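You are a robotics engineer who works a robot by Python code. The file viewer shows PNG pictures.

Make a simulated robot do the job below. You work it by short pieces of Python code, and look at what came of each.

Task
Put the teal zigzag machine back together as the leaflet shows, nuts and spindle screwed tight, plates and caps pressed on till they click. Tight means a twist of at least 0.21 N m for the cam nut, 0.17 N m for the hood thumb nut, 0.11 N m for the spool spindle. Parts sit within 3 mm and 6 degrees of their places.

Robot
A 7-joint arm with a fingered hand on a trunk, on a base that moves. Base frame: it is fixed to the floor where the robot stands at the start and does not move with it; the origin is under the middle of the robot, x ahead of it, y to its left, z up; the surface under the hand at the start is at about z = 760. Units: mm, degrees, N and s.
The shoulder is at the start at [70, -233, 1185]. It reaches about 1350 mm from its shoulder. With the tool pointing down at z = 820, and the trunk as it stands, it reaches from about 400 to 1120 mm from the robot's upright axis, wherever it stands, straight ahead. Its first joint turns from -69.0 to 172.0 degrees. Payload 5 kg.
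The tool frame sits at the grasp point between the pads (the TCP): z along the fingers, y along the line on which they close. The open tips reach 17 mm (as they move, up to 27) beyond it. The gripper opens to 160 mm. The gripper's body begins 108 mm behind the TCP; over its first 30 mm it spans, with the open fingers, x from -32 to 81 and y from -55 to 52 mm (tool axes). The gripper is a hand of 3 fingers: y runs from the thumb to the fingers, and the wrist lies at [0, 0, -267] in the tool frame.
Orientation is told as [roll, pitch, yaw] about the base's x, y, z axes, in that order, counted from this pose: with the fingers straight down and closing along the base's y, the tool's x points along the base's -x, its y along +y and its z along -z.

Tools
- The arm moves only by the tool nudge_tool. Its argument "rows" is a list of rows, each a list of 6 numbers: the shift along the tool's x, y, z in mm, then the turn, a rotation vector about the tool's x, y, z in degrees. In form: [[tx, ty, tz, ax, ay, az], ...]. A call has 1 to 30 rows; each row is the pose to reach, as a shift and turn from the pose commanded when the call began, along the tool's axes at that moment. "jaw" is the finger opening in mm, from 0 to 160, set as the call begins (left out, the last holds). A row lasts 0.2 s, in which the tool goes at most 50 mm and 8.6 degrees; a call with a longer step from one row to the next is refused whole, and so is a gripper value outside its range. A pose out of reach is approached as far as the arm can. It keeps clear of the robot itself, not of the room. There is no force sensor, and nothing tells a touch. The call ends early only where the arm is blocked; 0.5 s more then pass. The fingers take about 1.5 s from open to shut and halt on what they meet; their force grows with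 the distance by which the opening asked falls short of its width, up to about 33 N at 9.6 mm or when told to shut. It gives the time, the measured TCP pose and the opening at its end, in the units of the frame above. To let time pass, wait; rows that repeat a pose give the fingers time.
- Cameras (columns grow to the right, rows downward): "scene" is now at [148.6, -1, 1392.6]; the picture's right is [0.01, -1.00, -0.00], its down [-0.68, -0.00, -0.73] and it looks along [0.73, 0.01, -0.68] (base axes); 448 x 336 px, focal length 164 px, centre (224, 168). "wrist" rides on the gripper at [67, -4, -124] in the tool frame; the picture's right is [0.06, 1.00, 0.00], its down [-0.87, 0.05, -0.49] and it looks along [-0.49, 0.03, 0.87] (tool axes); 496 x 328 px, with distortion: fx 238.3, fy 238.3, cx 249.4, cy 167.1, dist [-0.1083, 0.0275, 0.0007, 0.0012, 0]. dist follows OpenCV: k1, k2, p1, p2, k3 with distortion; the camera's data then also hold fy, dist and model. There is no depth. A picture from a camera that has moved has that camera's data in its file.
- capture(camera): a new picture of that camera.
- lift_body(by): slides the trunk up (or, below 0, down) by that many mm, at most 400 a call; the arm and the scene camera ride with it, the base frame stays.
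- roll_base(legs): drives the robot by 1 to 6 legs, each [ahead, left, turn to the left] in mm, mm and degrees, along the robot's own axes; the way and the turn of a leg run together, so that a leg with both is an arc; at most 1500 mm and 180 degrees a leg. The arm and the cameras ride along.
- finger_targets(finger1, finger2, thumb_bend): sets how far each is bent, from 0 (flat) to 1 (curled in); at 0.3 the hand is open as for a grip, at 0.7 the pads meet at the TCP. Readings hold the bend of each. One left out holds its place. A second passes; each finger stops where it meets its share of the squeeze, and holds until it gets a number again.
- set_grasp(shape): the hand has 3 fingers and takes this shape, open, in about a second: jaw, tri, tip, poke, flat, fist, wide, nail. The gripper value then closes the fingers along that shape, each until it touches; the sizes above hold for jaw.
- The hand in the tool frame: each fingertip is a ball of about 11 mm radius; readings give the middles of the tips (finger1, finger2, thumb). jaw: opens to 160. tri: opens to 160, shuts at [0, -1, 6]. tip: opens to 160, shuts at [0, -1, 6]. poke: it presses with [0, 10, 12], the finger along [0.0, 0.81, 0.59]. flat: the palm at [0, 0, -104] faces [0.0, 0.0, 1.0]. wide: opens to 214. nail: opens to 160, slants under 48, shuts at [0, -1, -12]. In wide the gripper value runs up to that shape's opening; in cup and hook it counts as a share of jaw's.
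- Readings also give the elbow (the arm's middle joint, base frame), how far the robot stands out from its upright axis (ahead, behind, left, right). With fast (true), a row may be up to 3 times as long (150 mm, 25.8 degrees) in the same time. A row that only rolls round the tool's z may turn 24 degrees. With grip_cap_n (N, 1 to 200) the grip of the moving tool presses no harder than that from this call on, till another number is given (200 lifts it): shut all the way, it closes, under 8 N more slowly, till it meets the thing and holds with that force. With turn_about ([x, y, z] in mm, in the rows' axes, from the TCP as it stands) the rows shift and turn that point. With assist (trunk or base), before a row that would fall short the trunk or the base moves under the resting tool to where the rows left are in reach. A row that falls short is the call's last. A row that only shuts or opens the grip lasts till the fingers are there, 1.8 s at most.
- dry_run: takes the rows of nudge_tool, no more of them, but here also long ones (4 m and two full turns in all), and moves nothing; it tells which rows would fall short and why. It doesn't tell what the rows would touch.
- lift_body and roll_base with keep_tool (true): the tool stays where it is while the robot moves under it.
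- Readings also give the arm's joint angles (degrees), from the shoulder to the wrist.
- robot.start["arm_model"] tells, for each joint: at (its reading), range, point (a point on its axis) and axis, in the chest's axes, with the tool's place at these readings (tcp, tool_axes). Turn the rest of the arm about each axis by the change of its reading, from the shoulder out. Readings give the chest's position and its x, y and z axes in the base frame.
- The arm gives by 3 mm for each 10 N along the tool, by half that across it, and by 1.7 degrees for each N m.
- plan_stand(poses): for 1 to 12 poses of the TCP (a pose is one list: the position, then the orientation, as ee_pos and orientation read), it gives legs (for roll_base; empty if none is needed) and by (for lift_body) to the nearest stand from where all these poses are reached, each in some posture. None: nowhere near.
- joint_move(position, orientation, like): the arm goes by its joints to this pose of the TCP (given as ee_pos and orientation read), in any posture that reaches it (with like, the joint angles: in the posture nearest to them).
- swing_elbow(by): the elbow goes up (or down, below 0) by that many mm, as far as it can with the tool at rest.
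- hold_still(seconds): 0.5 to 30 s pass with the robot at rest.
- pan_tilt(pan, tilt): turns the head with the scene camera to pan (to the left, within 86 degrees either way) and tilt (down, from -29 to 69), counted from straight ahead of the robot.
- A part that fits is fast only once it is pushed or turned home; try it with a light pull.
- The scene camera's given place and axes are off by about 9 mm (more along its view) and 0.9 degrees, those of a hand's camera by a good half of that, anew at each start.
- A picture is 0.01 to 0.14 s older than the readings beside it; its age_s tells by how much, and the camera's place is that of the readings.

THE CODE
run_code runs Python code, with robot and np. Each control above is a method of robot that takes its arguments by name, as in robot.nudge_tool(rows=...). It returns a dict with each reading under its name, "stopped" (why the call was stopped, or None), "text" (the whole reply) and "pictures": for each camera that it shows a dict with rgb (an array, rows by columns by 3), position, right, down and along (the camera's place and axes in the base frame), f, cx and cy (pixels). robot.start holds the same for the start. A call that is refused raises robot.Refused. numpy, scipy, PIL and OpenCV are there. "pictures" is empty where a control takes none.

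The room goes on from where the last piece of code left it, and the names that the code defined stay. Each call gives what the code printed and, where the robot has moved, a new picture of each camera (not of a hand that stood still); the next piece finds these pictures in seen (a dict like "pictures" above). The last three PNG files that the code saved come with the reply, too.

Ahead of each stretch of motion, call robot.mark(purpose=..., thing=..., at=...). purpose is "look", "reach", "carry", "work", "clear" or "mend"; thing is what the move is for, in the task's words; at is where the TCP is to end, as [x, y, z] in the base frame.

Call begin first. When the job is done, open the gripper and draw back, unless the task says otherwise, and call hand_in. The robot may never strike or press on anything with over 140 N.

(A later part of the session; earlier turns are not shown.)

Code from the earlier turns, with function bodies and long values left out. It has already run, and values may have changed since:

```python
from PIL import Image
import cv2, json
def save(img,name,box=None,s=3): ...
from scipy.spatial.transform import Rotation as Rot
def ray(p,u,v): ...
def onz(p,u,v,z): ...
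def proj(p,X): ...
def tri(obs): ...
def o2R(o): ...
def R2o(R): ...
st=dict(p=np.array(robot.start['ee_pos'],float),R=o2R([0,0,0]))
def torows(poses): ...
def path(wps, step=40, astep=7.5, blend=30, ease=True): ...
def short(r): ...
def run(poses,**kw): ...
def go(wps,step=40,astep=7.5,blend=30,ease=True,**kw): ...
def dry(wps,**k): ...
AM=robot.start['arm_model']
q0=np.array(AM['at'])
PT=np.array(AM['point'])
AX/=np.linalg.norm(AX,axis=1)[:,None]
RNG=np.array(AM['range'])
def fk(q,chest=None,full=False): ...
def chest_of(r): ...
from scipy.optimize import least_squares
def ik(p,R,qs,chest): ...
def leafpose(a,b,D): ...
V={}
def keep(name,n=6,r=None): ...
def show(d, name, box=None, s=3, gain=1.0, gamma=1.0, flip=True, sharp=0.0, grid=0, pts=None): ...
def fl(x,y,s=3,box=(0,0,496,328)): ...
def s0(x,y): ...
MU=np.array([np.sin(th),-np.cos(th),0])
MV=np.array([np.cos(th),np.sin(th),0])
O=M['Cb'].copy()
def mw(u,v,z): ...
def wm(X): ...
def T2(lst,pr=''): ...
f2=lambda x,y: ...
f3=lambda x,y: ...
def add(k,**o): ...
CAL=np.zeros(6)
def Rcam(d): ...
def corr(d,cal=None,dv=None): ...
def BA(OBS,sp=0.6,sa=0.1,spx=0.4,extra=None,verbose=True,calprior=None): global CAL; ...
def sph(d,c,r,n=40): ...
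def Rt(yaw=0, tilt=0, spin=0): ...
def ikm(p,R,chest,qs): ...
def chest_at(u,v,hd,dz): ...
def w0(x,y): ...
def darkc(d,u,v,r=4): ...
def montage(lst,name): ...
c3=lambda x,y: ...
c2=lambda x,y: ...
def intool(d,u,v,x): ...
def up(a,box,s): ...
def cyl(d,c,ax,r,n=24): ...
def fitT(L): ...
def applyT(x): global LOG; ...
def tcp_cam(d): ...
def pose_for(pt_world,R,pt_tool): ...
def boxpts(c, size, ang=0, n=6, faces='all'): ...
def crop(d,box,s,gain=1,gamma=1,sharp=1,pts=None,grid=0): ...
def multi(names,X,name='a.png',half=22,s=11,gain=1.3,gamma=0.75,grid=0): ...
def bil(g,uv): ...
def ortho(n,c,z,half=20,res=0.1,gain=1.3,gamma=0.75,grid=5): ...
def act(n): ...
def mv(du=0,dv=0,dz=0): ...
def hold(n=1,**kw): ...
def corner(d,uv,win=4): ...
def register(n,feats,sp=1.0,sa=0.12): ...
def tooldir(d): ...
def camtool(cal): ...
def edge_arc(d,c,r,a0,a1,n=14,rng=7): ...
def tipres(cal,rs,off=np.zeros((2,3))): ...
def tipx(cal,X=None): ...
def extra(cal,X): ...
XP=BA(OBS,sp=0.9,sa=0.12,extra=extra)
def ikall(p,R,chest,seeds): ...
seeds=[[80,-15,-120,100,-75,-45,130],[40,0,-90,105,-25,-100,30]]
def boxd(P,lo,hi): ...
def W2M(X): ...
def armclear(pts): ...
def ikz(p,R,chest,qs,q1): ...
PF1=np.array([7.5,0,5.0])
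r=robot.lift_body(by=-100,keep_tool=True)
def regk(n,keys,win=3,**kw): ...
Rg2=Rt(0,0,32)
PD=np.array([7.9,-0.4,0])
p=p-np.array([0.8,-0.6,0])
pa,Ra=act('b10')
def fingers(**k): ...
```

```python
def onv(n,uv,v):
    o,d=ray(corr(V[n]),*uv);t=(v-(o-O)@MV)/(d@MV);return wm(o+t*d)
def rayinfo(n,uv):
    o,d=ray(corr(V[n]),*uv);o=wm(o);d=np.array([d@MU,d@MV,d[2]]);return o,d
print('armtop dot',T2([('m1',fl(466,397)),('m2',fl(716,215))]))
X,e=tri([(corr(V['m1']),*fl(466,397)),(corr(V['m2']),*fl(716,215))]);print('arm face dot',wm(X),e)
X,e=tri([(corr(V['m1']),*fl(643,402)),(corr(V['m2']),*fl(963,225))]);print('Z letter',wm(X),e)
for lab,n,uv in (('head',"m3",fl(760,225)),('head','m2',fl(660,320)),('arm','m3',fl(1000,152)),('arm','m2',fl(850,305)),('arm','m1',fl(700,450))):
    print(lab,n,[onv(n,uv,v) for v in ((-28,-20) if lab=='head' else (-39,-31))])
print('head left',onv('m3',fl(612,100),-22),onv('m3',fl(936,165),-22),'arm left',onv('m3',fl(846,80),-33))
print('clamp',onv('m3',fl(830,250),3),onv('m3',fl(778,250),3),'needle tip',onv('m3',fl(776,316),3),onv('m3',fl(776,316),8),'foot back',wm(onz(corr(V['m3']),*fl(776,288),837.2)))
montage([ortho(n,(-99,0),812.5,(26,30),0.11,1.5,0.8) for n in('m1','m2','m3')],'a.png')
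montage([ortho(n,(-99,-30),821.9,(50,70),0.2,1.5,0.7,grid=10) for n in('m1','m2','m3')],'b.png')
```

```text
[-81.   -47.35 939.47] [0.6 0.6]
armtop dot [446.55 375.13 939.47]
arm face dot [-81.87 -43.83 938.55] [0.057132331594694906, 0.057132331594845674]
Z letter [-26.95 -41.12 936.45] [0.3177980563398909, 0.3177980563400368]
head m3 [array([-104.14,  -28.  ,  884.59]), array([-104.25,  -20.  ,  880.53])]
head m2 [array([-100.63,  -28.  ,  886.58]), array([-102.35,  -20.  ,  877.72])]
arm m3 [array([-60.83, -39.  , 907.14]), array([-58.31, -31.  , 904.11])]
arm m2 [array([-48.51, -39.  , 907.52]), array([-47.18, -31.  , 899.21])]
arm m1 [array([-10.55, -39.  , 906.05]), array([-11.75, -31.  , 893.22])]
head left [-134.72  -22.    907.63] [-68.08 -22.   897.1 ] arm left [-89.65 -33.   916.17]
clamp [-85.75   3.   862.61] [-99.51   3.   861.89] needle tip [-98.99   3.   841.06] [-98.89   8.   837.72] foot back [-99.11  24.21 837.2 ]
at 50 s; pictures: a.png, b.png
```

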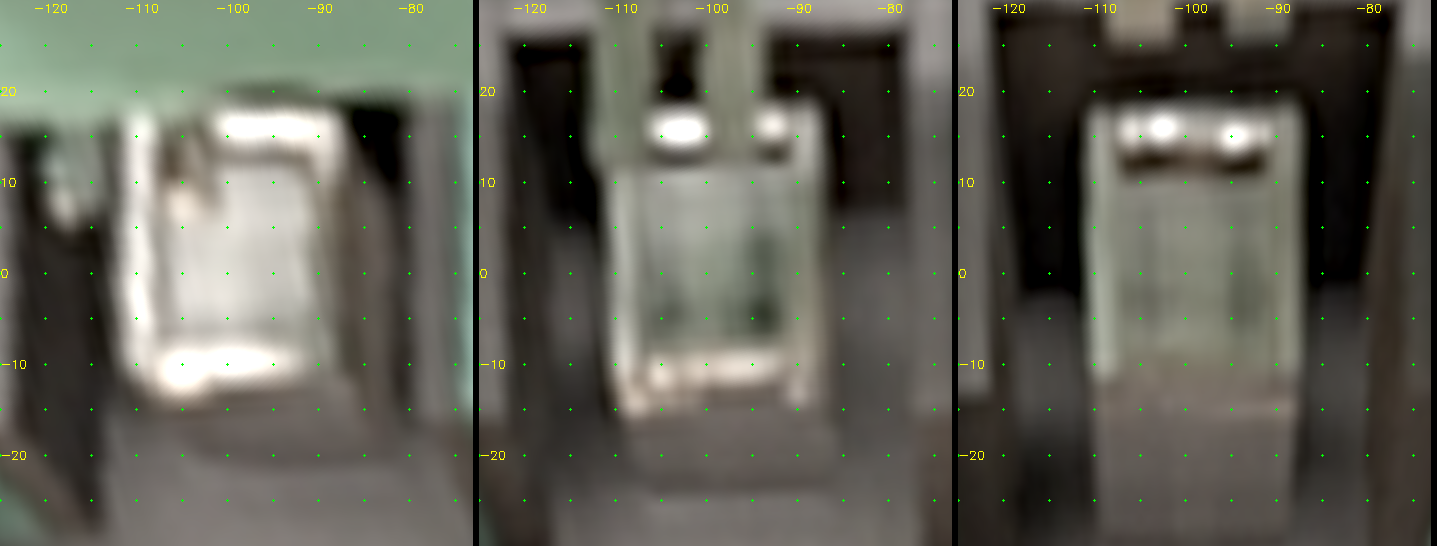

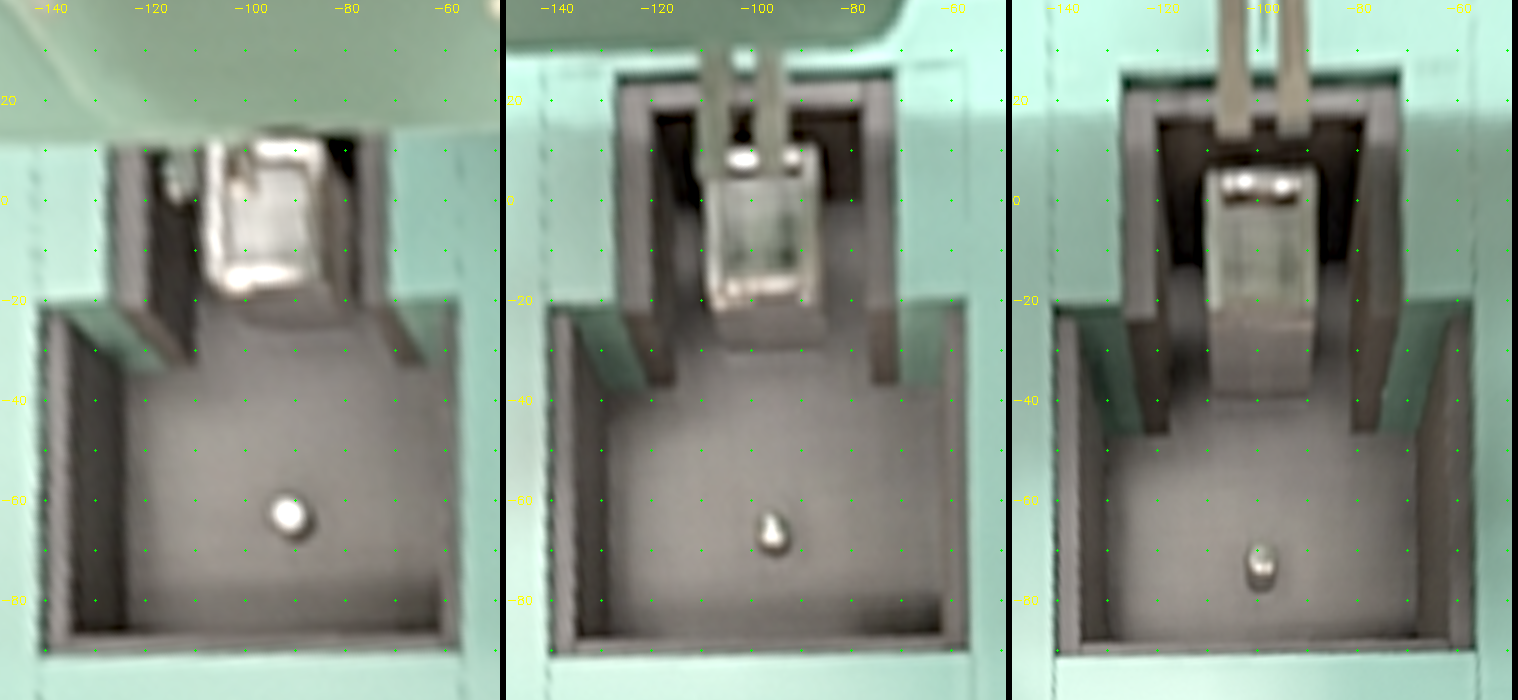

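```python
def it2(uv,x):
    o,dd=ray(camtool(CAL),*uv);return o+dd*(x-o[0])/dd[0]
bx=(120,60,400,240)
for x in (10,11):
  print('hw',x)
  print(' open f1D',it2(fl(205,567),15+x),'f1M',it2(fl(105,447),16+x),'thD',it2(fl(1255,541),x+2),'thM',it2(fl(1315,410),x+5))
  print(' b4 f1D',it2(fl(458,600),15+x),'f2D',it2(fl(495,445),-15+x),'f1M',it2(fl(240,484),16+x),'thD',it2(fl(966,529),x+2),'thM',it2(fl(1222,433),x+5))
  print(' b8 f1D',it2(fl(485,575,5,bx),15+x),'f2D',it2(fl(525,315,5,bx),-15+x),'f1M',it2(fl(125,397,5,bx),16+x),'thD',it2(fl(963,450,5,bx),x+2),'thM',it2(fl(1385,305,5,bx),x+5))
```

```text
hw 10
 open f1D [ 25.    88.41 -17.15] f1M [ 26.    72.45 -57.54] thD [ 12.   -85.88 -19.99] thM [ 15.   -66.43 -59.9 ]
 b4 f1D [25.   46.3  -9.89] f2D [ -5.    46.16 -11.26] f1M [ 26.    59.75 -50.07] thD [ 12.   -36.72 -19.91] thM [ 15.   -58.3  -54.35]
 b8 f1D [25.   25.66 -9.41] f2D [ -5.    25.92 -10.21] f1M [ 26.    45.02 -47.04] thD [ 12.   -21.05 -16.49] thM [ 15.   -47.23 -50.22]
hw 11
 open f1D [ 26.    86.01 -19.9 ] f1M [ 27.    70.41 -59.28] thD [ 13.   -84.27 -21.99] thM [ 16.   -65.12 -61.2 ]
 b4 f1D [ 26.    45.   -12.83] f2D [ -4.    45.43 -12.89] f1M [ 27.    58.06 -52.01] thD [ 13.   -36.07 -21.91] thM [ 16.   -57.15 -55.76]
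 b8 f1D [ 26.    24.9  -12.36] f2D [ -4.    25.49 -11.85] f1M [ 27.    43.72 -49.06] thD [ 13.   -20.7  -18.56] thM [ 16.   -46.32 -51.72]
at 50 s; pictures: none, as the robot has not moved
```

```python
from scipy.interpolate import interp1d
FT=np.array([[4.2,5,25,-12.3,43.7,-49],[26.4,6,45,-12.8,58,-52],[90.2,6.3,86,-20,70.4,-59.3]])
TT=np.array([[7.9,3.4,20.7,-18.6,46.3,-51.7],[26.3,4.8,36,-21.9,57.2,-55.8],[91.7,4.9,84.3,-22,65.1,-61.2]])
def links(y,which):
    T=TT if which==2 else FT
    a=interp1d(T[:,0],T,axis=0,fill_value='extrapolate')(abs(y)) if not 26<abs(y)<90 else interp1d(T[:,0],T,axis=0,kind='quadratic')(abs(y))
    s=-1 if which==2 else 1;x=(15,-15,0)[which]
    return np.array([[x,s*a[0],a[1]],[x,s*a[2],a[3]],[x,s*a[4],a[5]],[x,s*34,-110]])
def handpts(ys):
    P_=[];r_=[];nm=[]
    for w_,y in enumerate(ys):
        L=links(y,w_);rr=(12,13,15) if w_==2 else (10.2,11.5,13)
        for i in range(3):
            for t in np.linspace(0,1,7): P_.append(L[i]*(1-t)+L[i+1]*t);r_.append(rr[i]);nm.append(('f1','f2','th')[w_]+str(i))
    for x in np.linspace(-22,25,4):
        for y in np.linspace(-45,42,6):
            for z in (-114,-135,-157): P_.append([x,y,z]);r_.append(10);nm.append('palm')
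    for x in (45,60,76):
        for y in (-22,0,16):
            for z in (-113,-135): P_.append([x,y,z]);r_.append(5);nm.append('cam')
    for z in (-190,-230,-267): P_.append([0,0,z]);r_.append(42);nm.append('wrist')
    return np.array(P_,float),np.array(r_),np.array(nm)
MB={'head':((-134,-29.5,880),(-66,35,956)),'arm':((-89,-42,903),(192,47,956)),'foot':((-107.5,-8.2,835),(-90.8,24,837.2)),'needle':((-103,-1,841),(-85,20,880)),
 'bedL':((-174,-105.5,760),(-141,80,821.9)),'bedR':((-56.7,-105.5,760),(196,80,821.9)),'bedF':((-141,-105.5,760),(-56.7,-90.8,821.9)),
 'bedNL':((-141,-20.4,760),(-127.5,80,821.9)),'bedNR':((-71,-20.4,760),(-56.7,80,821.9)),'bedB':((-128,25.5,760),(-71,80,821.9)),
 'ledL':((-141,-91,760),(-135.7,-20,819.5)),'ledR':((-62,-91,760),(-56,-20,819.5)),'ledF':((-141,-91,760),(-56,-86,819.5)),
 'ledNL':((-128,-20.4,760),(-120.7,26,819.5)),'ledNR':((-77.6,-20.4,760),(-71,26,819.5)),'floor':((-141,-91,760),(-56,26,792)),'socket':((-110.5,-12.5,792),(-87,17.5,813.5)),
 'table':((-900,-178,700),(720,425,760)),'col':((108,-62,820),(192,47,956))}
def clear(p,R,ys,boxes=None,top=4,skip=()):
    P_,r_,nm=handpts(ys);m=W2M(p+P_@R.T);out=[]
    for k,(lo,hi) in (boxes or MB).items():
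        if k in skip: continue
        d=boxd(m,lo,hi)-r_;i=d.argmin();out.append((round(float(d[i]),1),k,str(nm[i])))
    return sorted(out)[:top]
PDG=np.array([7.9,2,4.2]) 
for th_ in (35,40,45,50,55):
  for y2 in (23,60):
    R=Rt(0,th_,-24);p,_=pose_for(mw(-99,1,831.5),R,PDG)
    print(th_,y2,clear(p,R,(19,y2,14),top=3,skip=('foot','ledNL','ledNR','bedNR','bedNL')))
R=Rt(0,0,-26);p,_=pose_for(mw(-158,-75,836.5),R,PDG);print(clear(p,R,(19,23,14)))
p,_=pose_for(mw(-40,-94,836.5),R,PDG);print(clear(p,R,(19,23,14)))
```

```text
35 23 [(-13.0, 'head', 'f22'), (-7.3, 'arm', 'palm'), (-3.7, 'needle', 'th0')]
35 60 [(-13.0, 'head', 'f22'), (-7.3, 'arm', 'palm'), (-3.7, 'needle', 'th0')]
40 23 [(-13.0, 'head', 'f22'), (-3.5, 'needle', 'th0'), (0.7, 'arm', 'palm')]
40 60 [(-11.7, 'head', 'f22'), (-3.5, 'needle', 'th0'), (0.7, 'arm', 'palm')]
45 23 [(-13.0, 'head', 'f22'), (-3.6, 'needle', 'f20'), (7.6, 'socket', 'th0')]
45 60 [(-10.6, 'head', 'f22'), (-3.3, 'needle', 'th0'), (7.6, 'socket', 'th0')]
50 23 [(-11.5, 'head', 'f21'), (-4.2, 'needle', 'f20'), (7.6, 'socket', 'th0')]
50 60 [(-6.1, 'head', 'f22'), (-3.1, 'needle', 'th0'), (7.6, 'socket', 'th0')]
55 23 [(-11.5, 'head', 'f21'), (-4.3, 'needle', 'f20'), (7.7, 'socket', 'th0')]
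55 60 [(-2.8, 'needle', 'th0'), (-2.1, 'head', 'f22'), (7.7, 'socket', 'th0')]
[(2.8, 'bedL', 'f20'), (5.3, 'ledL', 'th0'), (8.6, 'ledF', 'th0'), (9.8, 'bedF', 'th0')]
[(-3.5, 'arm', 'f22'), (2.8, 'bedR', 'f20'), (2.9, 'bedF', 'f10'), (5.5, 'ledF', 'f10')]
at 50 s; pictures: none, as the robot has not moved
```

```python
MB['needle']=((-102,0,840),(-96,22,880));MB['clamp']=((-103,0,858),(-85,7,866))
for th_ in (45,50,55):
  for y2 in (80,95,115):
    R=Rt(0,th_,-24);p,_=pose_for(mw(-99,1,831.5),R,PDG)
    print(th_,y2,clear(p,R,(19,y2,14),top=4,skip=('foot','ledNL','ledNR','bedNR','bedNL','needle','socket')))
print(clear(p,R,(19,95,14),top=6))
```

```text
45 80 [(-9.7, 'head', 'f22'), (9.9, 'arm', 'palm'), (11.0, 'clamp', 'th0'), (13.0, 'bedL', 'f10')]
45 95 [(-9.3, 'head', 'f22'), (9.9, 'arm', 'palm'), (11.0, 'clamp', 'th0'), (13.0, 'bedL', 'f10')]
45 115 [(-7.9, 'head', 'f22'), (9.9, 'arm', 'palm'), (11.0, 'clamp', 'th0'), (13.0, 'bedL', 'f10')]
50 80 [(-5.1, 'head', 'f22'), (11.9, 'clamp', 'th0'), (12.7, 'ledR', 'th1'), (12.8, 'bedR', 'th1')]
50 95 [(-4.8, 'head', 'f22'), (11.9, 'clamp', 'th0'), (12.7, 'ledR', 'th1'), (12.8, 'bedR', 'th1')]
50 115 [(-2.4, 'head', 'f22'), (11.9, 'clamp', 'th0'), (12.7, 'ledR', 'th1'), (12.8, 'bedR', 'th1')]
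55 80 [(-0.8, 'head', 'f22'), (10.9, 'ledR', 'th1'), (11.0, 'bedR', 'th1'), (12.5, 'clamp', 'th0')]
55 95 [(-0.1, 'head', 'f22'), (10.9, 'ledR', 'th1'), (11.0, 'bedR', 'th1'), (12.5, 'clamp', 'th0')]
55 115 [(1.9, 'head', 'f22'), (10.9, 'ledR', 'th1'), (11.0, 'bedR', 'th1'), (12.5, 'clamp', 'th0')]
[(-2.0, 'foot', 'th0'), (-0.1, 'head', 'f22'), (1.3, 'ledNR', 'th0'), (1.8, 'ledNL', 'f10'), (2.5, 'bedNR', 'th0'), (3.4, 'bedNL', 'f10')]
at 50 s; pictures: none, as the robot has not moved
```

```python
for th_,yw in ((58,0),(62,0),(55,-8),(58,-8),(60,8)):
    R=Rt(yw,th_,-24);p,_=pose_for(mw(-99,2.5,831.5),R,PDG)
    print(th_,yw,clear(p,R,(19,100,14),top=4,skip=('foot','ledNL','ledNR','bedNR','bedNL','needle','socket')))
R=Rt(0,60,-24);p,_=pose_for(mw(-158,-70,836),R,PDG);print('regrasp',clear(p,R,(23,100,19),top=5))
p,_=pose_for(mw(-99,2.5,831.5),R,PDG)
for c in ((172,-573,0,200),(172,-573,0,270),(60,-590,10,200),(60,-590,10,270),(0,-600,14,200),(0,-600,14,270),(-60,-640,14,220)):
    ch=chest_at(*c);print(c);q=seeds[1]
    for q1 in (32,40,48,55):
        q,e=ikz(p,R,ch,q,q1);pts=fk(q,ch,True)[2]
        print('   ',q.round(),round(e,1),pts[3].round(),armclear(pts))
```

```text
58 0 [(1.9, 'head', 'f22'), (9.7, 'bedR', 'th1'), (9.8, 'ledR', 'th1'), (12.6, 'bedL', 'f10')]
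62 0 [(4.5, 'head', 'f22'), (7.6, 'bedR', 'th1'), (8.3, 'ledR', 'th1'), (12.4, 'bedL', 'f10')]
55 -8 [(0.8, 'head', 'f22'), (10.9, 'bedB', 'f10'), (12.3, 'ledR', 'th1'), (12.6, 'bedL', 'f10')]
58 -8 [(2.7, 'head', 'f22'), (10.9, 'bedB', 'f10'), (11.3, 'ledR', 'th1'), (11.7, 'bedR', 'th1')]
60 8 [(3.3, 'head', 'f22'), (7.4, 'bedR', 'th1'), (8.5, 'ledR', 'th1'), (10.9, 'bedB', 'th0')]
regrasp [(2.0, 'bedL', 'th0'), (3.3, 'ledL', 'th0'), (7.1, 'bedF', 'th0'), (7.7, 'ledF', 'th0'), (30.8, 'floor', 'th0')]
(172, -573, 0, 200)
    [  32.  -11.  -85.   96.  -84. -115.   89.] 7.5 [363. -84. 929.] (140, 167)
    [  40.  -10.  -93.   98.  -73. -110.   88.] 0.0 [421. -93. 968.] (115, 141)
    [  48.  -10. -102.  100.  -50. -105.   75.] 0.0 [ 474. -102. 1016.] (99, 110)
    [  55.  -10. -111.  102.  -22. -102.   58.] 0.0 [ 512. -100. 1063.] (92, 88)
(172, -573, 0, 270)
    [  32.  -13.  -89.   87.  -84. -115.   96.] 23.3 [ 358.  -69. 1001.] (178, 170)
    [  40.  -13.  -99.   88.  -84. -108.  105.] 3.0 [ 414.  -69. 1041.] (155, 140)
    [  48.  -13. -107.   92.  -63. -101.   95.] 0.0 [ 466.  -74. 1088.] (138, 112)
    [  55.  -12. -117.   96.  -26.  -98.   69.] 0.0 [ 506.  -81. 1133.] (136, 104)
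(60, -590, 10, 200)
    [  32.    7.  -77.  110.  -83. -115.   88.] 0.0 [373. -87. 915.] (125, 169)
    [  40.    9.  -86.  112.  -68. -110.   84.] 0.0 [433. -96. 960.] (102, 134)
    [  48.   10.  -96.  113.  -51. -107.   76.] 0.0 [ 484.  -96. 1010.] (86, 102)
    [  55.    9. -105.  114.  -32. -105.   68.] 0.0 [ 523.  -87. 1059.] (79, 77)
(60, -590, 10, 270)
    [  32.    5.  -81.  102.  -84. -115.   95.] 15.4 [369. -74. 983.] (162, 169)
    [  40.    6.  -91.  103.  -82. -110.  102.] 0.0 [ 427.  -74. 1027.] (137, 132)
    [  48.    7. -101.  105.  -63. -105.   95.] 0.0 [ 479.  -70. 1077.] (121, 100)
    [  55.    7. -110.  107.  -42. -102.   83.] 0.0 [ 518.  -62. 1125.] (122, 92)
(0, -600, 14, 200)
    [  32.   16.  -74.  116.  -82. -113.   89.] 0.0 [378. -89. 926.] (128, 169)
    [  40.   18.  -84.  117.  -68. -109.   85.] 0.0 [434. -95. 972.] (107, 133)
    [  48.   19.  -94.  118.  -53. -106.   79.] 0.0 [ 483.  -92. 1022.] (93, 101)
    [  55.   19. -103.  119.  -38. -105.   73.] 0.0 [ 520.  -82. 1069.] (86, 78)
(0, -600, 14, 270)
    [  32.   14.  -79.  108.  -84. -114.   97.] 14.0 [373. -73. 992.] (163, 169)
    [  40.   15.  -89.  109.  -82. -110.  104.] 0.0 [ 429.  -71. 1036.] (140, 130)
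    [  48.   16.  -99.  110.  -66. -105.   98.] 0.0 [ 479.  -63. 1085.] (124, 100)
    [  55.   15. -108.  112.  -49. -103.   90.] 0.0 [ 516.  -51. 1132.] (126, 94)
(-60, -640, 14, 220)
    [  32.   20.  -70.  115.  -84. -109.   89.] 17.0 [330. -77. 955.] (178, 168)
    [  40.   22.  -81.  115.  -84. -106.   99.] 3.8 [ 384.  -81. 1001.] (160, 163)
    [  48.   23.  -91.  116.  -74. -103.   99.] 0.0 [ 432.  -80. 1051.] (148, 131)
    [  55.   23. -100.  117.  -60. -100.   93.] 0.0 [ 467.  -75. 1098.] (143, 114)
at 50 s; pictures: none, as the robot has not moved
```

```python
def orthoT(n,c,z,half=20,res=0.08,gain=1.3,gamma=0.75,grid=5):
    d=V[n];a=d['f32'];a=a+0.8*(a-cv2.GaussianBlur(a,(0,0),1.0))
    ys=np.arange(half,-half,-res)+c[1];xs=np.arange(-half,half,res)+c[0];Y,X=np.meshgrid(ys,xs)
    uv=proj(camtool(CAL),np.c_[X.ravel(),Y.ravel(),np.full(X.size,z)]).reshape(X.shape+(2,)).astype(np.float32)
    im=np.ascontiguousarray((255*np.clip(cv2.remap(a,uv[...,0],uv[...,1],cv2.INTER_CUBIC)*gain/255,0,1)**gamma).astype(np.uint8))
    for y in np.arange(np.ceil(ys[-1]/grid)*grid,ys[0],grid):
        i=int(round((ys[0]-y)/res))
        for x in np.arange(np.ceil(xs[0]/grid)*grid,xs[-1],grid):
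            j=int(round((x-xs[0])/res));cv2.circle(im,(i,j),1,(0,255,0),-1)
            if i<grid/res and x%(2*grid)==0: cv2.putText(im,'x%g'%x,(0,j+4),0,0.4,(255,255,0),1)
        if y%(2*grid)==0: cv2.putText(im,'y%g'%y,(i-12,12),0,0.4,(255,255,0),1)
    return im
montage([orthoT('b11',(8,3),8.3,22,0.07),orthoT('b12',(8,3),8.6,22,0.07)],'a.png')
Rd=Rt(0,0,-26)
w=[(st['p']+mv(-4,-4,75),None),(mw(430,250,1000),Rt(0,0,20)),(mw(230,60,1085),Rt(0,0,5)),(mw(-60,-100,1075),Rt(0,0,-15)),pose_for(mw(-158,-85,960),Rd,PDG),pose_for(mw(-158,-75,875),Rd,PDG)]
dry(w,blend=70)
```

```text
would fall short: row 26, 27, 28, 29 (row 26: joint 2, 5 at its end (1 is at the shoulder); short by 11.0 mm and 1.0 degrees; the last pose is in reach with the trunk moved by 150.0 mm; with assist the robot looks for a place from which the rows are in reach)
fingertips at the last pose, as now bent (base frame): [[399.0, 462.0, 875.0], [429.0, 460.0, 874.0], [407.0, 428.0, 877.0]]
at 50 s; pictures: scene, wrist, a.png
```

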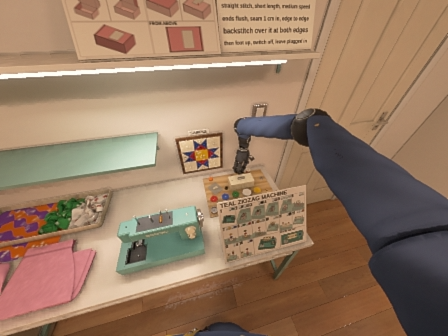

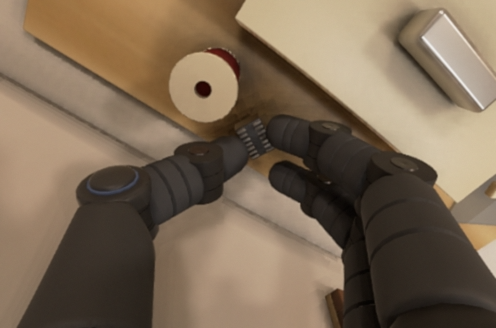

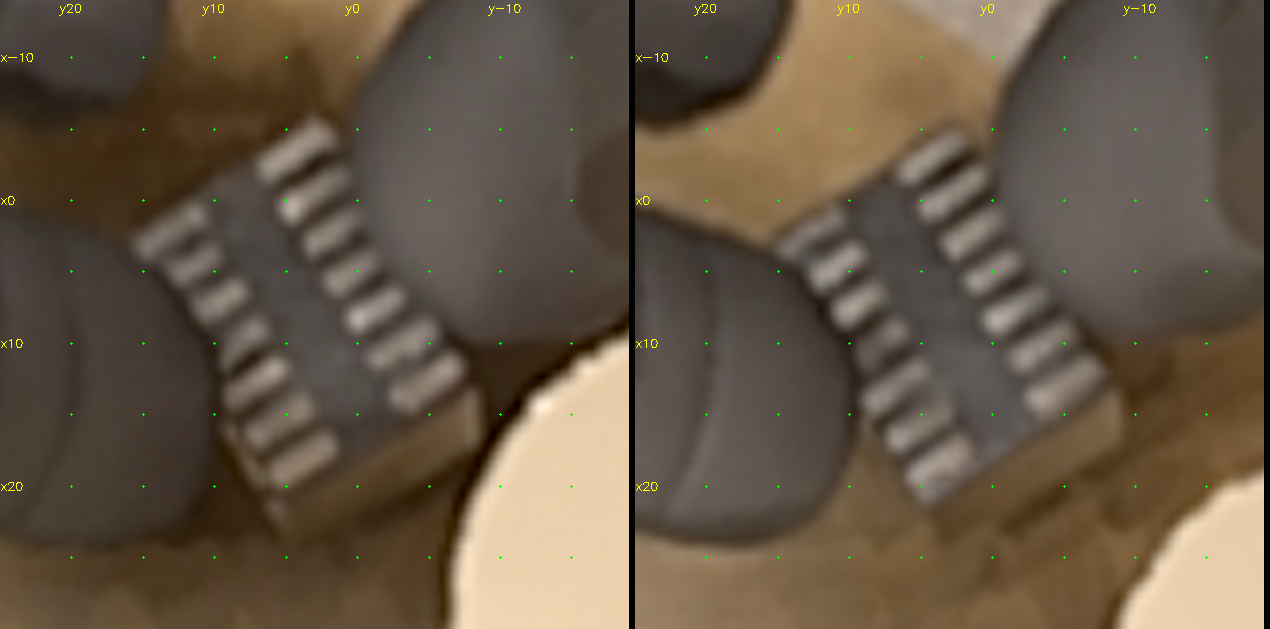

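```python
PDG=np.array([8.3,3.6,4.2]);Rd=Rt(0,0,-29.5)
ch=chest_at(50,-585,12,200)
for th_ in (0,20,40,60):
    R=Rt(0,th_,-27);p,_=pose_for(mw(-158,-72,836),R,PDG)
    for q,e in ikall(p,R,ch,seeds): print(th_,q,e,armclear(fk(q,ch,True)[2]))
robot.mark(purpose='look',thing='floor to the left of the base',at=list(map(float,st['p'])))
r=robot.pan_tilt(pan=60,tilt=60);print(short(r))
```

```text
0 [  90.   -5. -114.  105.  -67.   -6.  134.] 0.0 (324, 90)
0 [   7.   -8.  -45.  112.    0. -115.  -19.] 30.6 (266, 75)
20 [  93.  -13. -119.  113.  -72.  -26.  150.] 0.0 (365, 131)
20 [  19.    3.  -65.  116.    3. -112.   -3.] 0.0 (173, 126)
40 [  92.  -23. -127.  115.  -84.  -40.  171.] 10.0 (390, 160)
40 [  40.   10.  -92.  118.   -1. -107.   28.] 0.0 (91, 127)
60 [  91.  -23. -132.  117.  -84.  -53.  172.] 67.1 (367, 151)
60 [  58.    2. -116.  116.   -9. -113.   60.] 0.0 (67, 53)
t=52.0 pos=[1001.0, -111.4, 800.6] ori=[0.2, 0.1, 46.1] w=19.6 stop=None
at 52 s; pictures: scene, wrist
```

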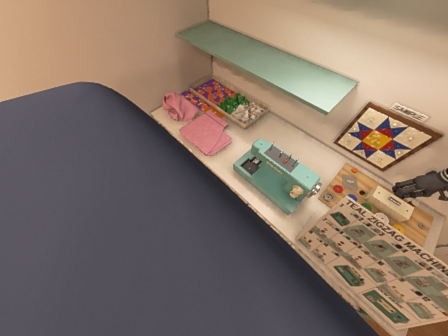

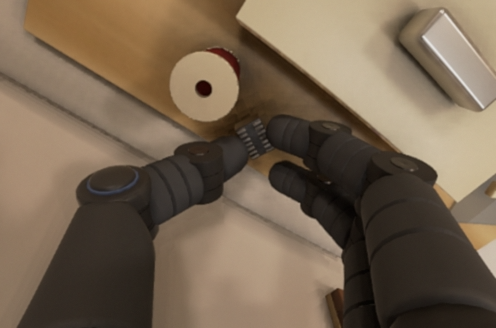

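```python
def fkf(q):
    R=np.eye(3);t=np.zeros(3);el=None
    for i in range(7):
        a=np.radians(q[i]-q0[i]);k=AX[i];K=np.array([[0,-k[2],k[1]],[k[2],0,-k[0]],[-k[1],k[0],0]])
        Ri=np.eye(3)+np.sin(a)*K+(1-np.cos(a))*K@K
        if i==3: el=R@PT[i]+t
        t=R@(PT[i]-Ri@PT[i])+t;R=R@Ri
    return R@TCP0+t,R@TA0,el
TCP0=np.array(AM['tcp']);TA0=np.array(AM['tool_axes']).T
def ike(p,R,ch,qs,ez):
    C,Rc=ch;pl=Rc.T@(p-C);Rl=Rc.T@R
    def f(q):
        a,b,el=fkf(q);E=b@Rl.T
        return np.r_[a-pl,100*np.array([E[2,1]-E[1,2],E[0,2]-E[2,0],E[1,0]-E[0,1]]),50*(3-np.trace(E)),0.3*(el[2]+C[2]-ez)]
    best=None
    for q in qs:
        s=least_squares(f,np.clip(np.array(q,float),RNG[:,0]+.5,RNG[:,1]-.5),bounds=(RNG[:,0],RNG[:,1]),max_nfev=25)
        if best is None or s.cost<best.cost: best=s
        if best.cost<0.1: break
    return best.x,np.sqrt(2*best.cost)
import time
for c in ((50,-585,12,200),(50,-585,12,320),(-40,-660,12,300)):
    ch=chest_at(*c);print(c);t0=time.time()
    for th_ in (0,15,30,45,60):
        R=Rt(0,th_,-27);p,_=pose_for(mw(-140,-60,836),R,PDG);row=[];q=seeds[0]
        for ez in (1400,1330,1260,1190,1120,1050):
            q,e=ike(p,R,ch,[q,[55,5,-105,110,-60,-90,90]],ez);row.append('%4.0f(%4.0f,%4.0f)'%(e,q[4],q[5]))
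        print(th_,' '.join(row))
    print(time.time()-t0)
```

```text
(50, -585, 12, 200)
0    0( -62,  -4)    0( -73,  -9)    0( -83, -14)   15( -84, -17)   32( -84, -19)   48( -84, -22)
15    0( -68, -21)    0( -78, -25)    6( -84, -29)   22( -84, -32)   37( -84, -35)   52( -84, -39)
30    0( -76, -34)    5( -84, -38)   20( -84, -41)   35( -84, -45)   48( -84, -50)    0(  63,-113)
45   19( -84, -43)   23(  84,-115)    7(  84,-115)    0(  68,-113)    0(  45,-109)    0(  19,-107)
60   41(  59,-115)   21(  57,-115)    4(  53,-115)    0(  29,-113)    0(   3,-112)    0( -21,-112)
2.147292375564575
(50, -585, 12, 320)
0    0( -62, -13)    0( -72, -19)    0( -82, -26)   14( -84, -30)   30( -84, -33)   46( -84, -38)
15    0( -66, -30)    0( -75, -36)    0( -84, -42)   15( -84, -46)   29( -84, -51)   41( -84, -59)
30    0( -73, -44)    0( -82, -50)   11( -84, -55)   22( -84, -62)   29( -84, -72)    0(  39, -97)
45   12( -84, -53)   18( -84, -54)    5(  84,-108)    0(  56,-100)    0(  -8, -97)    0( -59,-101)
60   38(  40,-106)   18(  42,-107)    0(  38,-107)    0( -12,-105)    0( -48,-108)    0( -76,-115)
1.922703742980957
(-40, -660, 12, 300)
0    0( -62, -11)    0( -73, -17)    0( -82, -24)   14( -84, -28)   30( -84, -31)   47( -84, -35)
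15    0( -63, -29)    0( -72, -35)    0( -81, -40)   10( -84, -45)   23( -84, -50)   36( -84, -56)
30    0( -67, -46)    0( -75, -52)    0( -83, -57)    9( -84, -62)   16( -84, -69)   19( -84, -79)
45    0( -79, -57)    6( -84, -64)   13( -84, -72)    0(  84, -96)    0( -24, -90)    0( -81, -95)
60   29(  29, -98)   10(  36, -99)    0(   4, -98)    0( -40,-100)    0( -70,-104)    6( -84,-110)
1.655635118484497
at 52 s; pictures: none, as the robot has not moved
```

```python
def chest_sh(su,sv,hd,dz):
    Rz=Rot.from_euler('z',hd,degrees=True).as_matrix();b=mw(su,sv,0)-Rz@np.array([71,-232,0]);return (b+Rz@np.array([6,0,1185+dz]),Rz),wm(b)
for c in ((230,-580,35,220),(180,-620,35,220),(150,-620,25,220),(200,-600,50,220)):
    ch,b=chest_sh(*c);print(c,b)
    for th_ in (0,20,40,50,60):
        R=Rt(0,th_,-27);p,_=pose_for(mw(-140,-60 if th_<60 else 0,836),R,PDG);row=[];q=seeds[0]
        for ez in (1470,1400,1330,1260,1190,1120):
            q,e=ike(p,R,ch,[q,[75,-10,-125,110,-60,-60,150],[55,5,-105,110,-60,-90,90]],ez);row.append('%3.0f(%3.0f,%3.0f,%4.0f,%4.0f)'%(e,q[1],q[4],q[5],q[6]))
        print(th_,' '.join(row))
```

```text
(230, -580, 35, 220) [  38.07 -728.42    0.  ]
0   0( 20,-51,  -0, 129)   0( 25,-62,  -5, 124)   0( 28,-73, -10, 121)   0( 30,-83, -16, 118)  15( 31,-84, -19, 116)  32( 32,-84, -22, 114)
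20   0( 15,-57, -24, 142)   0( 21,-67, -29, 138)   0( 25,-77, -33, 135)   4( 27,-84, -37, 132)  19( 30,-84, -40, 127)  33( 32,-84, -44, 122)
40   0( -1,-67, -41, 168)   0(  8,-79, -46, 164)   9( 14,-84, -50, 159)  22( 21,-84, -55, 150)  33( 28,-84, -62, 138)  39( 32,-84, -71, 123)
50  22( -3,-73, -46, 172)  17(  3,-84, -51, 172)  24(  4,-84, -53, 172)   0( 16, 82,-109,   5)   0( 27, 53,-103,  16)   0( 33, 18,-100,  33)
60  31( -3,-76, -52, 172)  24(  2,-84, -56, 172)  14( 14, 76,-106,  16)   0( 19, 63,-103,  20)   0( 30, 11, -98,  49)   0( 32,-29, -99,  73)
(180, -620, 35, 220) [ -11.93 -768.42    0.  ]
0   0( 25,-51,   0, 123)   0( 31,-62,  -5, 118)   0( 34,-73, -10, 115)   0( 35,-83, -16, 112)  15( 36,-84, -19, 110)  32( 37,-84, -21, 108)
20   0( 21,-54, -25, 135)   0( 28,-65, -29, 130)   0( 32,-74, -34, 127)   0( 34,-83, -38, 125)  14( 36,-84, -41, 120)  27( 38,-84, -45, 114)
40   0(  7,-63, -45, 160)   0( 16,-75, -50, 155)   1( 23,-84, -55, 151)  12( 29,-84, -59, 141)  21( 34,-84, -65, 130)  27( 37,-84, -72, 117)
50  12(  2,-73, -51, 172)   5(  8,-83, -55, 172)  16( 14,-84, -60, 165)  26( 26,-84, -69, 147)   0( 33, 58, -97,   7)   0( 40, 12, -94,  33)
60  23(  4,-78, -57, 172)  13(  6,-83, -61, 172)  19( 10,-84, -64, 170)   0( 25, 70, -97,  12)   0( 37,-12, -93,  65)   0( 36,-56, -95,  93)
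(150, -620, 25, 220) [ -64.78 -732.84    0.  ]
0   0( 18,-51,  -1, 121)   0( 24,-62,  -6, 117)   0( 27,-73, -11, 113)   0( 28,-83, -16, 111)  15( 30,-84, -19, 109)  32( 31,-84, -22, 106)
20   0( 15,-54, -27, 133)   0( 21,-64, -31, 129)   0( 25,-74, -35, 126)   0( 27,-83, -39, 123)  13( 30,-84, -42, 118)  26( 32,-84, -46, 112)
40   0( -0,-62, -47, 159)   0(  9,-74, -52, 153)   0( 16,-84, -56, 150)  11( 22,-84, -61, 140)  19( 28,-84, -66, 128)  24( 32,-84, -72, 115)
50  12( -6,-73, -53, 172)   6(  0,-83, -57, 172)  16(  8,-84, -62, 164)  24( 20,-84, -71, 145)   0( 29, 50, -95,  13)   0( 36,  1, -93,  40)
60  24( -3,-78, -60, 172)  14( -1,-83, -63, 172)  14( 16, 61, -96,  25)   0( 23, 46, -93,  29)   0( 31,-28, -92,  78)   0( 30,-65, -95, 101)
(200, -600, 50, 220) [  53.03 -793.04    0.  ]
0   0( 38,-51,  -0, 126)   0( 43,-62,  -5, 121)   0( 46,-73, -10, 118)   0( 47,-83, -16, 115)  15( 48,-84, -19, 113)  32( 48,-84, -22, 111)
20   0( 33,-55, -25, 138)   0( 40,-66, -29, 134)   0( 44,-75, -34, 131)   1( 45,-84, -38, 129)  16( 47,-84, -41, 124)  30( 48,-84, -45, 118)
40   0( 18,-65, -43, 164)   0( 27,-77, -48, 160)   5( 34,-84, -53, 155)  18( 40,-84, -58, 145)  27( 45,-84, -64, 133)  33( 47,-84, -71, 120)
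50  17( 15,-74, -49, 172)  11( 21,-84, -53, 172)  20( 23,-84, -56, 172)  32( 37,-84, -66, 151)   0( 45, 53,-100,  14)   0( 49, 14, -97,  34)
60  27( 17,-79, -56, 172)  19( 20,-84, -59, 172)  24( 21,-84, -62, 172)   0( 38, 62, -99,  20)   0( 48, -1, -95,  57)   0( 46,-42, -97,  82)
at 52 s; pictures: none, as the robot has not moved
```

```python
for c in ((80,-600,0,150),(0,-600,0,150),(0,-620,-10,150),(40,-640,0,220)):
    ch,b=chest_sh(*c);print(c,b)
    for th_ in (0,20,40,50,60):
        R=Rt(0,th_,-27);p,_=pose_for(mw(-140,-60 if th_<60 else 0,836),R,PDG);row=[];q=seeds[0]
        for ez in (1470,1400,1330,1260,1190,1120):
            q,e=ike(p,R,ch,[q,[75,-10,-125,110,-60,-60,150],[55,5,-105,110,-60,-90,90]],ez);row.append('%3.0f(%3.0f,%3.0f,%4.0f,%4.0f)'%(e,q[1],q[4],q[5],q[6]))
        print(th_,' '.join(row))
print(wm(fk(st['r']['joint angles'],chest_of(st['r']),True)[2][1]))
```

```text
(80, -600, 0, 150) [-162.35 -611.5     0.  ]
0   0(  1,-51,   0, 122)   0(  6,-62,  -3, 119)   0(  9,-73,  -7, 116)   0( 11,-83, -11, 114)  15( 13,-84, -13, 113)  32( 15,-84, -15, 110)
20   0( -2,-54, -26, 134)   0(  3,-65, -29, 131)   0(  7,-75, -31, 129)   1( 10,-84, -34, 128)  16( 13,-84, -36, 123)  30( 16,-84, -38, 117)
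40   0(-19,-64, -49, 162)   0(-11,-77, -52, 159)   5( -4,-84, -54, 154)  16(  4,-84, -57, 144)  26( 11,-84, -61, 132)  32( 17,-84, -65, 121)
50  18(-23,-72, -56, 172)  15(-17,-83, -58, 172)  20(  1, 60, -99,  21)   1(  1, 68, -99,  13)   0( 13, 42, -96,  20)   0( 20, 18, -95,  28)
60  28(-23,-73, -63, 172)  23(-18,-83, -65, 172)  11(  2, 36, -94,  45)   0(  7, 26, -94,  45)   0( 15, -9, -94,  62)   0( 19,-36, -94,  75)
(0, -600, 0, 150) [-242.35 -611.5     0.  ]
0   0(  9,-51,  -2, 116)   0( 15,-62,  -5, 113)   0( 18,-73,  -8, 111)   0( 20,-83, -11, 109)  15( 22,-84, -13, 107)  32( 24,-84, -15, 105)
20   0(  7,-51, -29, 126)   0( 13,-62, -31, 123)   0( 17,-72, -33, 122)   0( 20,-82, -35, 120)  11( 23,-84, -37, 116)  25( 26,-84, -39, 110)
40   0(-10,-58, -56, 152)   0(  0,-71, -58, 149)   0(  7,-82, -59, 147)   7( 14,-84, -61, 137)  15( 21,-84, -64, 125)  20( 27,-84, -67, 114)
50  15(-18,-71, -63, 172)  11(-11,-81, -66, 172)  14( 15, 31, -89,  43)   0( 16, 50, -90,  21)   0( 27, 20, -89,  32)   0( 33, -5, -89,  42)
60  27(-14,-76, -69, 171)  16(  8, -6, -87,  85)   0( 10, 14, -89,  63)   0( 18,-25, -89,  84)   0( 22,-51, -91,  97)   0( 24,-70, -92, 105)
(0, -620, -10, 150) [-240.66 -589.24    0.  ]
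0   0( -0,-51,  -0, 114)   0(  4,-62,  -3, 111)   0(  8,-73,  -7, 109)   0( 10,-83, -11, 107)  15( 11,-84, -13, 105)  32( 14,-84, -15, 103)
20   0( -2,-51, -28, 123)   0(  3,-61, -30, 121)   0(  7,-71, -32, 119)   0( 10,-81, -35, 117)   9( 13,-84, -37, 113)  23( 16,-84, -39, 108)
40   0(-16,-55, -55, 146)   0( -7,-67, -57, 142)   0( -1,-78, -59, 139)   3(  5,-84, -61, 134)  11( 12,-84, -63, 123)  17( 17,-84, -66, 112)
50  13(-23,-65, -65, 163)   4(-21,-81, -66, 172)  10( -9,-84, -70, 157)   3(  5, 62, -89,  11)   0( 15, 40, -88,  15)   0( 24,  5, -87,  32)
60  21(-23,-64, -72, 161)  12(-23,-80, -72, 172)   1(  1, 22, -87,  55)   0(  9,-30, -87,  87)   0( 11,-60, -89, 105)   0( 13,-81, -91, 115)
(40, -640, 0, 220) [-202.35 -651.5     0.  ]
0   0(  5,-51,  -3, 112)   0( 10,-62,  -7, 108)   0( 13,-73, -12, 105)   0( 15,-83, -17, 103)  15( 17,-84, -19, 101)  32( 19,-84, -22,  98)
20   0(  3,-50, -30, 121)   0(  9,-60, -33, 117)   0( 13,-69, -37, 114)   0( 16,-79, -40, 112)   6( 18,-84, -44, 108)  19( 21,-84, -47, 102)
40   0(-10,-53, -55, 143)   0(  0,-63, -59, 136)   0(  7,-72, -62, 130)   0( 12,-79, -65, 126)   2( 17,-84, -69, 119)   6( 21,-84, -73, 107)
50  11(-17,-67, -63, 162)   0(-14,-79, -67, 167)   3( -2,-84, -72, 154)   6(  8,-84, -77, 138)   0( 24, -7, -85,  50)   0( 22,-70, -86,  98)
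60  22(-13,-67, -71, 156)   7(-15,-81, -73, 170)   1(  8, 12, -86,  62)   0(  7,-74, -87, 131)   5( 11,-84, -91, 130)  13( 15,-84, -95, 119)
[ 419.12 -560.32 1387.27]
at 52 s; pictures: none, as the robot has not moved
```

```python
r=robot.pan_tilt(pan=0,tilt=48)
robot.mark(purpose='carry',thing='feed dog',at=list(map(float,pose_for(mw(-158,-72,836.5),Rd,PDG)[0])))
w=[(st['p']+mv(-4,-4,75),None),(mw(430,250,1000),Rt(0,0,12)),(mw(240,-20,1092),Rt(0,0,-25))]
d=dry(w,blend=70)
if 'every row' in d['text']:
    go(w,blend=70);print(st['r']['fingertips'],st['r']['elbow'])
    tgt=mw(30,-600,0);leg=Rot.from_euler('z',-5,degrees=True).as_matrix()@(tgt-np.array([-0.5,-1.2,0]));print(leg)
    r=robot.roll_base(legs=[[float(leg[0]),float(leg[1]),10.0]]);print(r['text']);st['r']=r
    st['p']=np.array(r['ee_pos'],float);st['R']=o2R(r['orientation']);print(wm(st['p']))
    keep('c0',8);show(V['c0'],'a.png',None,3,sharp=0.7,gamma=0.8,pts=proj(corr(V['c0']),np.array(list(XP.values()))))
```

```text
every row is in reach
fingertips at the last pose, as now bent (base frame): [[542.0, 93.0, 1088.0], [572.0, 91.0, 1087.0], [551.0, 59.0, 1090.0]]
t=58.3 pos=[551.8, 72.6, 1092.2] ori=[0.0, 0.1, -10.7] w=14.2 stop=None err [-0.54  1.77  0.2 ] [0.02 0.1  0.  ]
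[[14.9, 15.0, 5.0], [-14.9, 23.1, 5.6], [0.6, -10.4, 2.3]] [583.8, -327.5, 1598.0]
[-49.3  137.08   0.  ]
time_s: 60.1
ee_pos: [471.4, 300.7, 1092.5]
orientation: [-0.2, 0.1, -0.6]
gripper_width: 14.1
shape: fingers
bend: [0.69, 0.64, 0.69]
fingertips: [[14.9, 15.0, 5.0], [-14.9, 23.1, 5.6], [0.6, -10.4, 2.3]]
joint angles: [113.5, 13.1, -107.1, 122.7, -68.3, 13.1, 119.4]
elbow: [570.4, -87.6, 1597.7]
trunk travel left (down, up): [-778.0, 162.0]
robot x, y, heading: [-57.2, 130.8, 10.2]
stands out: [677.0, 280.0, 280.0, 417.0]
chest position: [-53.8, 131.2, 1388.7]
chest axes: [[0.9846, 0.175, -0.0041], [-0.175, 0.9846, 0.001], [0.0042, -0.0003, 1.0]]
head pan, tilt: [0.0, 47.9]
[  -2.74  -41.65 1092.5 ]
at 60 s; pictures: scene, wrist, a.png
```

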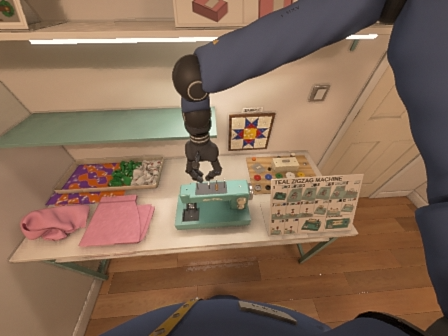

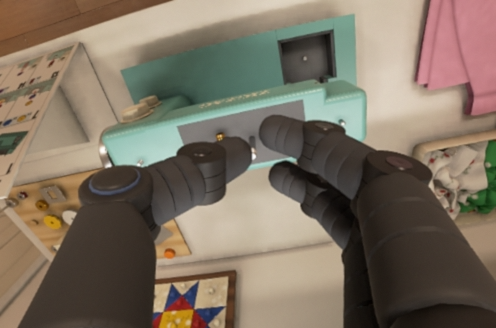

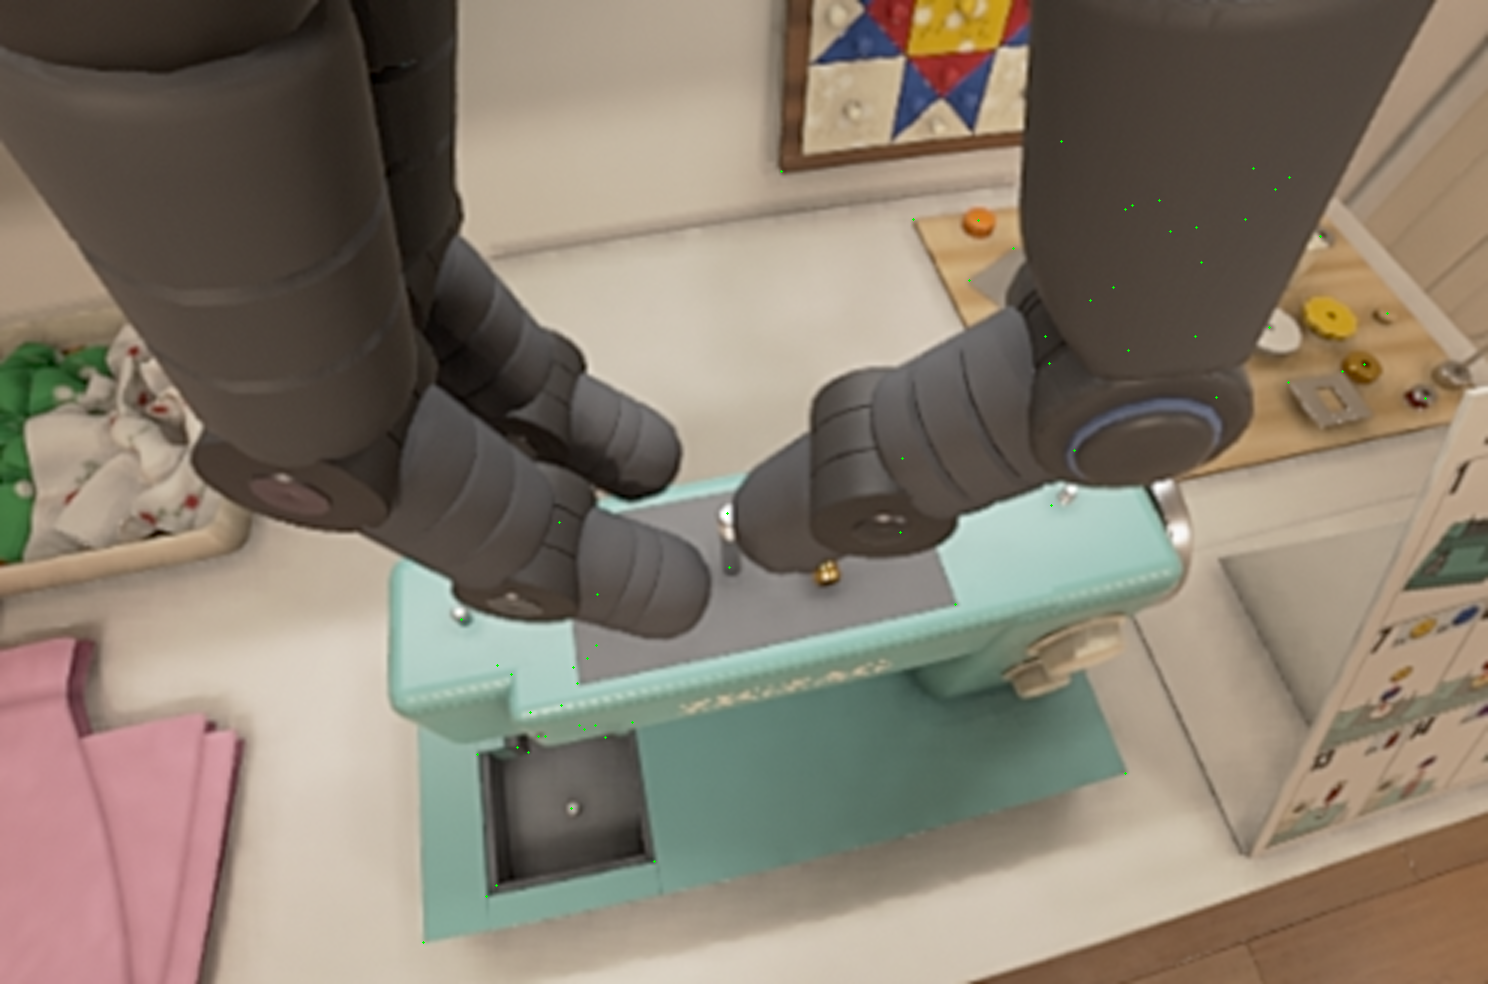

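```python
def scene(n=10):
    ps=[robot.capture(camera='scene')['pictures']['scene'] for i in range(n)]
    d=dict(ps[-1]);d['f32']=np.mean([p['rgb'].astype(np.float32) for p in ps],0);return d
sc=scene(16)
show(sc,'a.png',(225,140,340,215),12,flip=False,sharp=0.8)
show(sc,'b.png',(140,140,380,310),6,flip=False,sharp=0.8)
show(V['c0'],'c.png',(0,50,200,270),5,sharp=0.8)
```

```text
at 60 s; pictures: a.png, b.png, c.png
```

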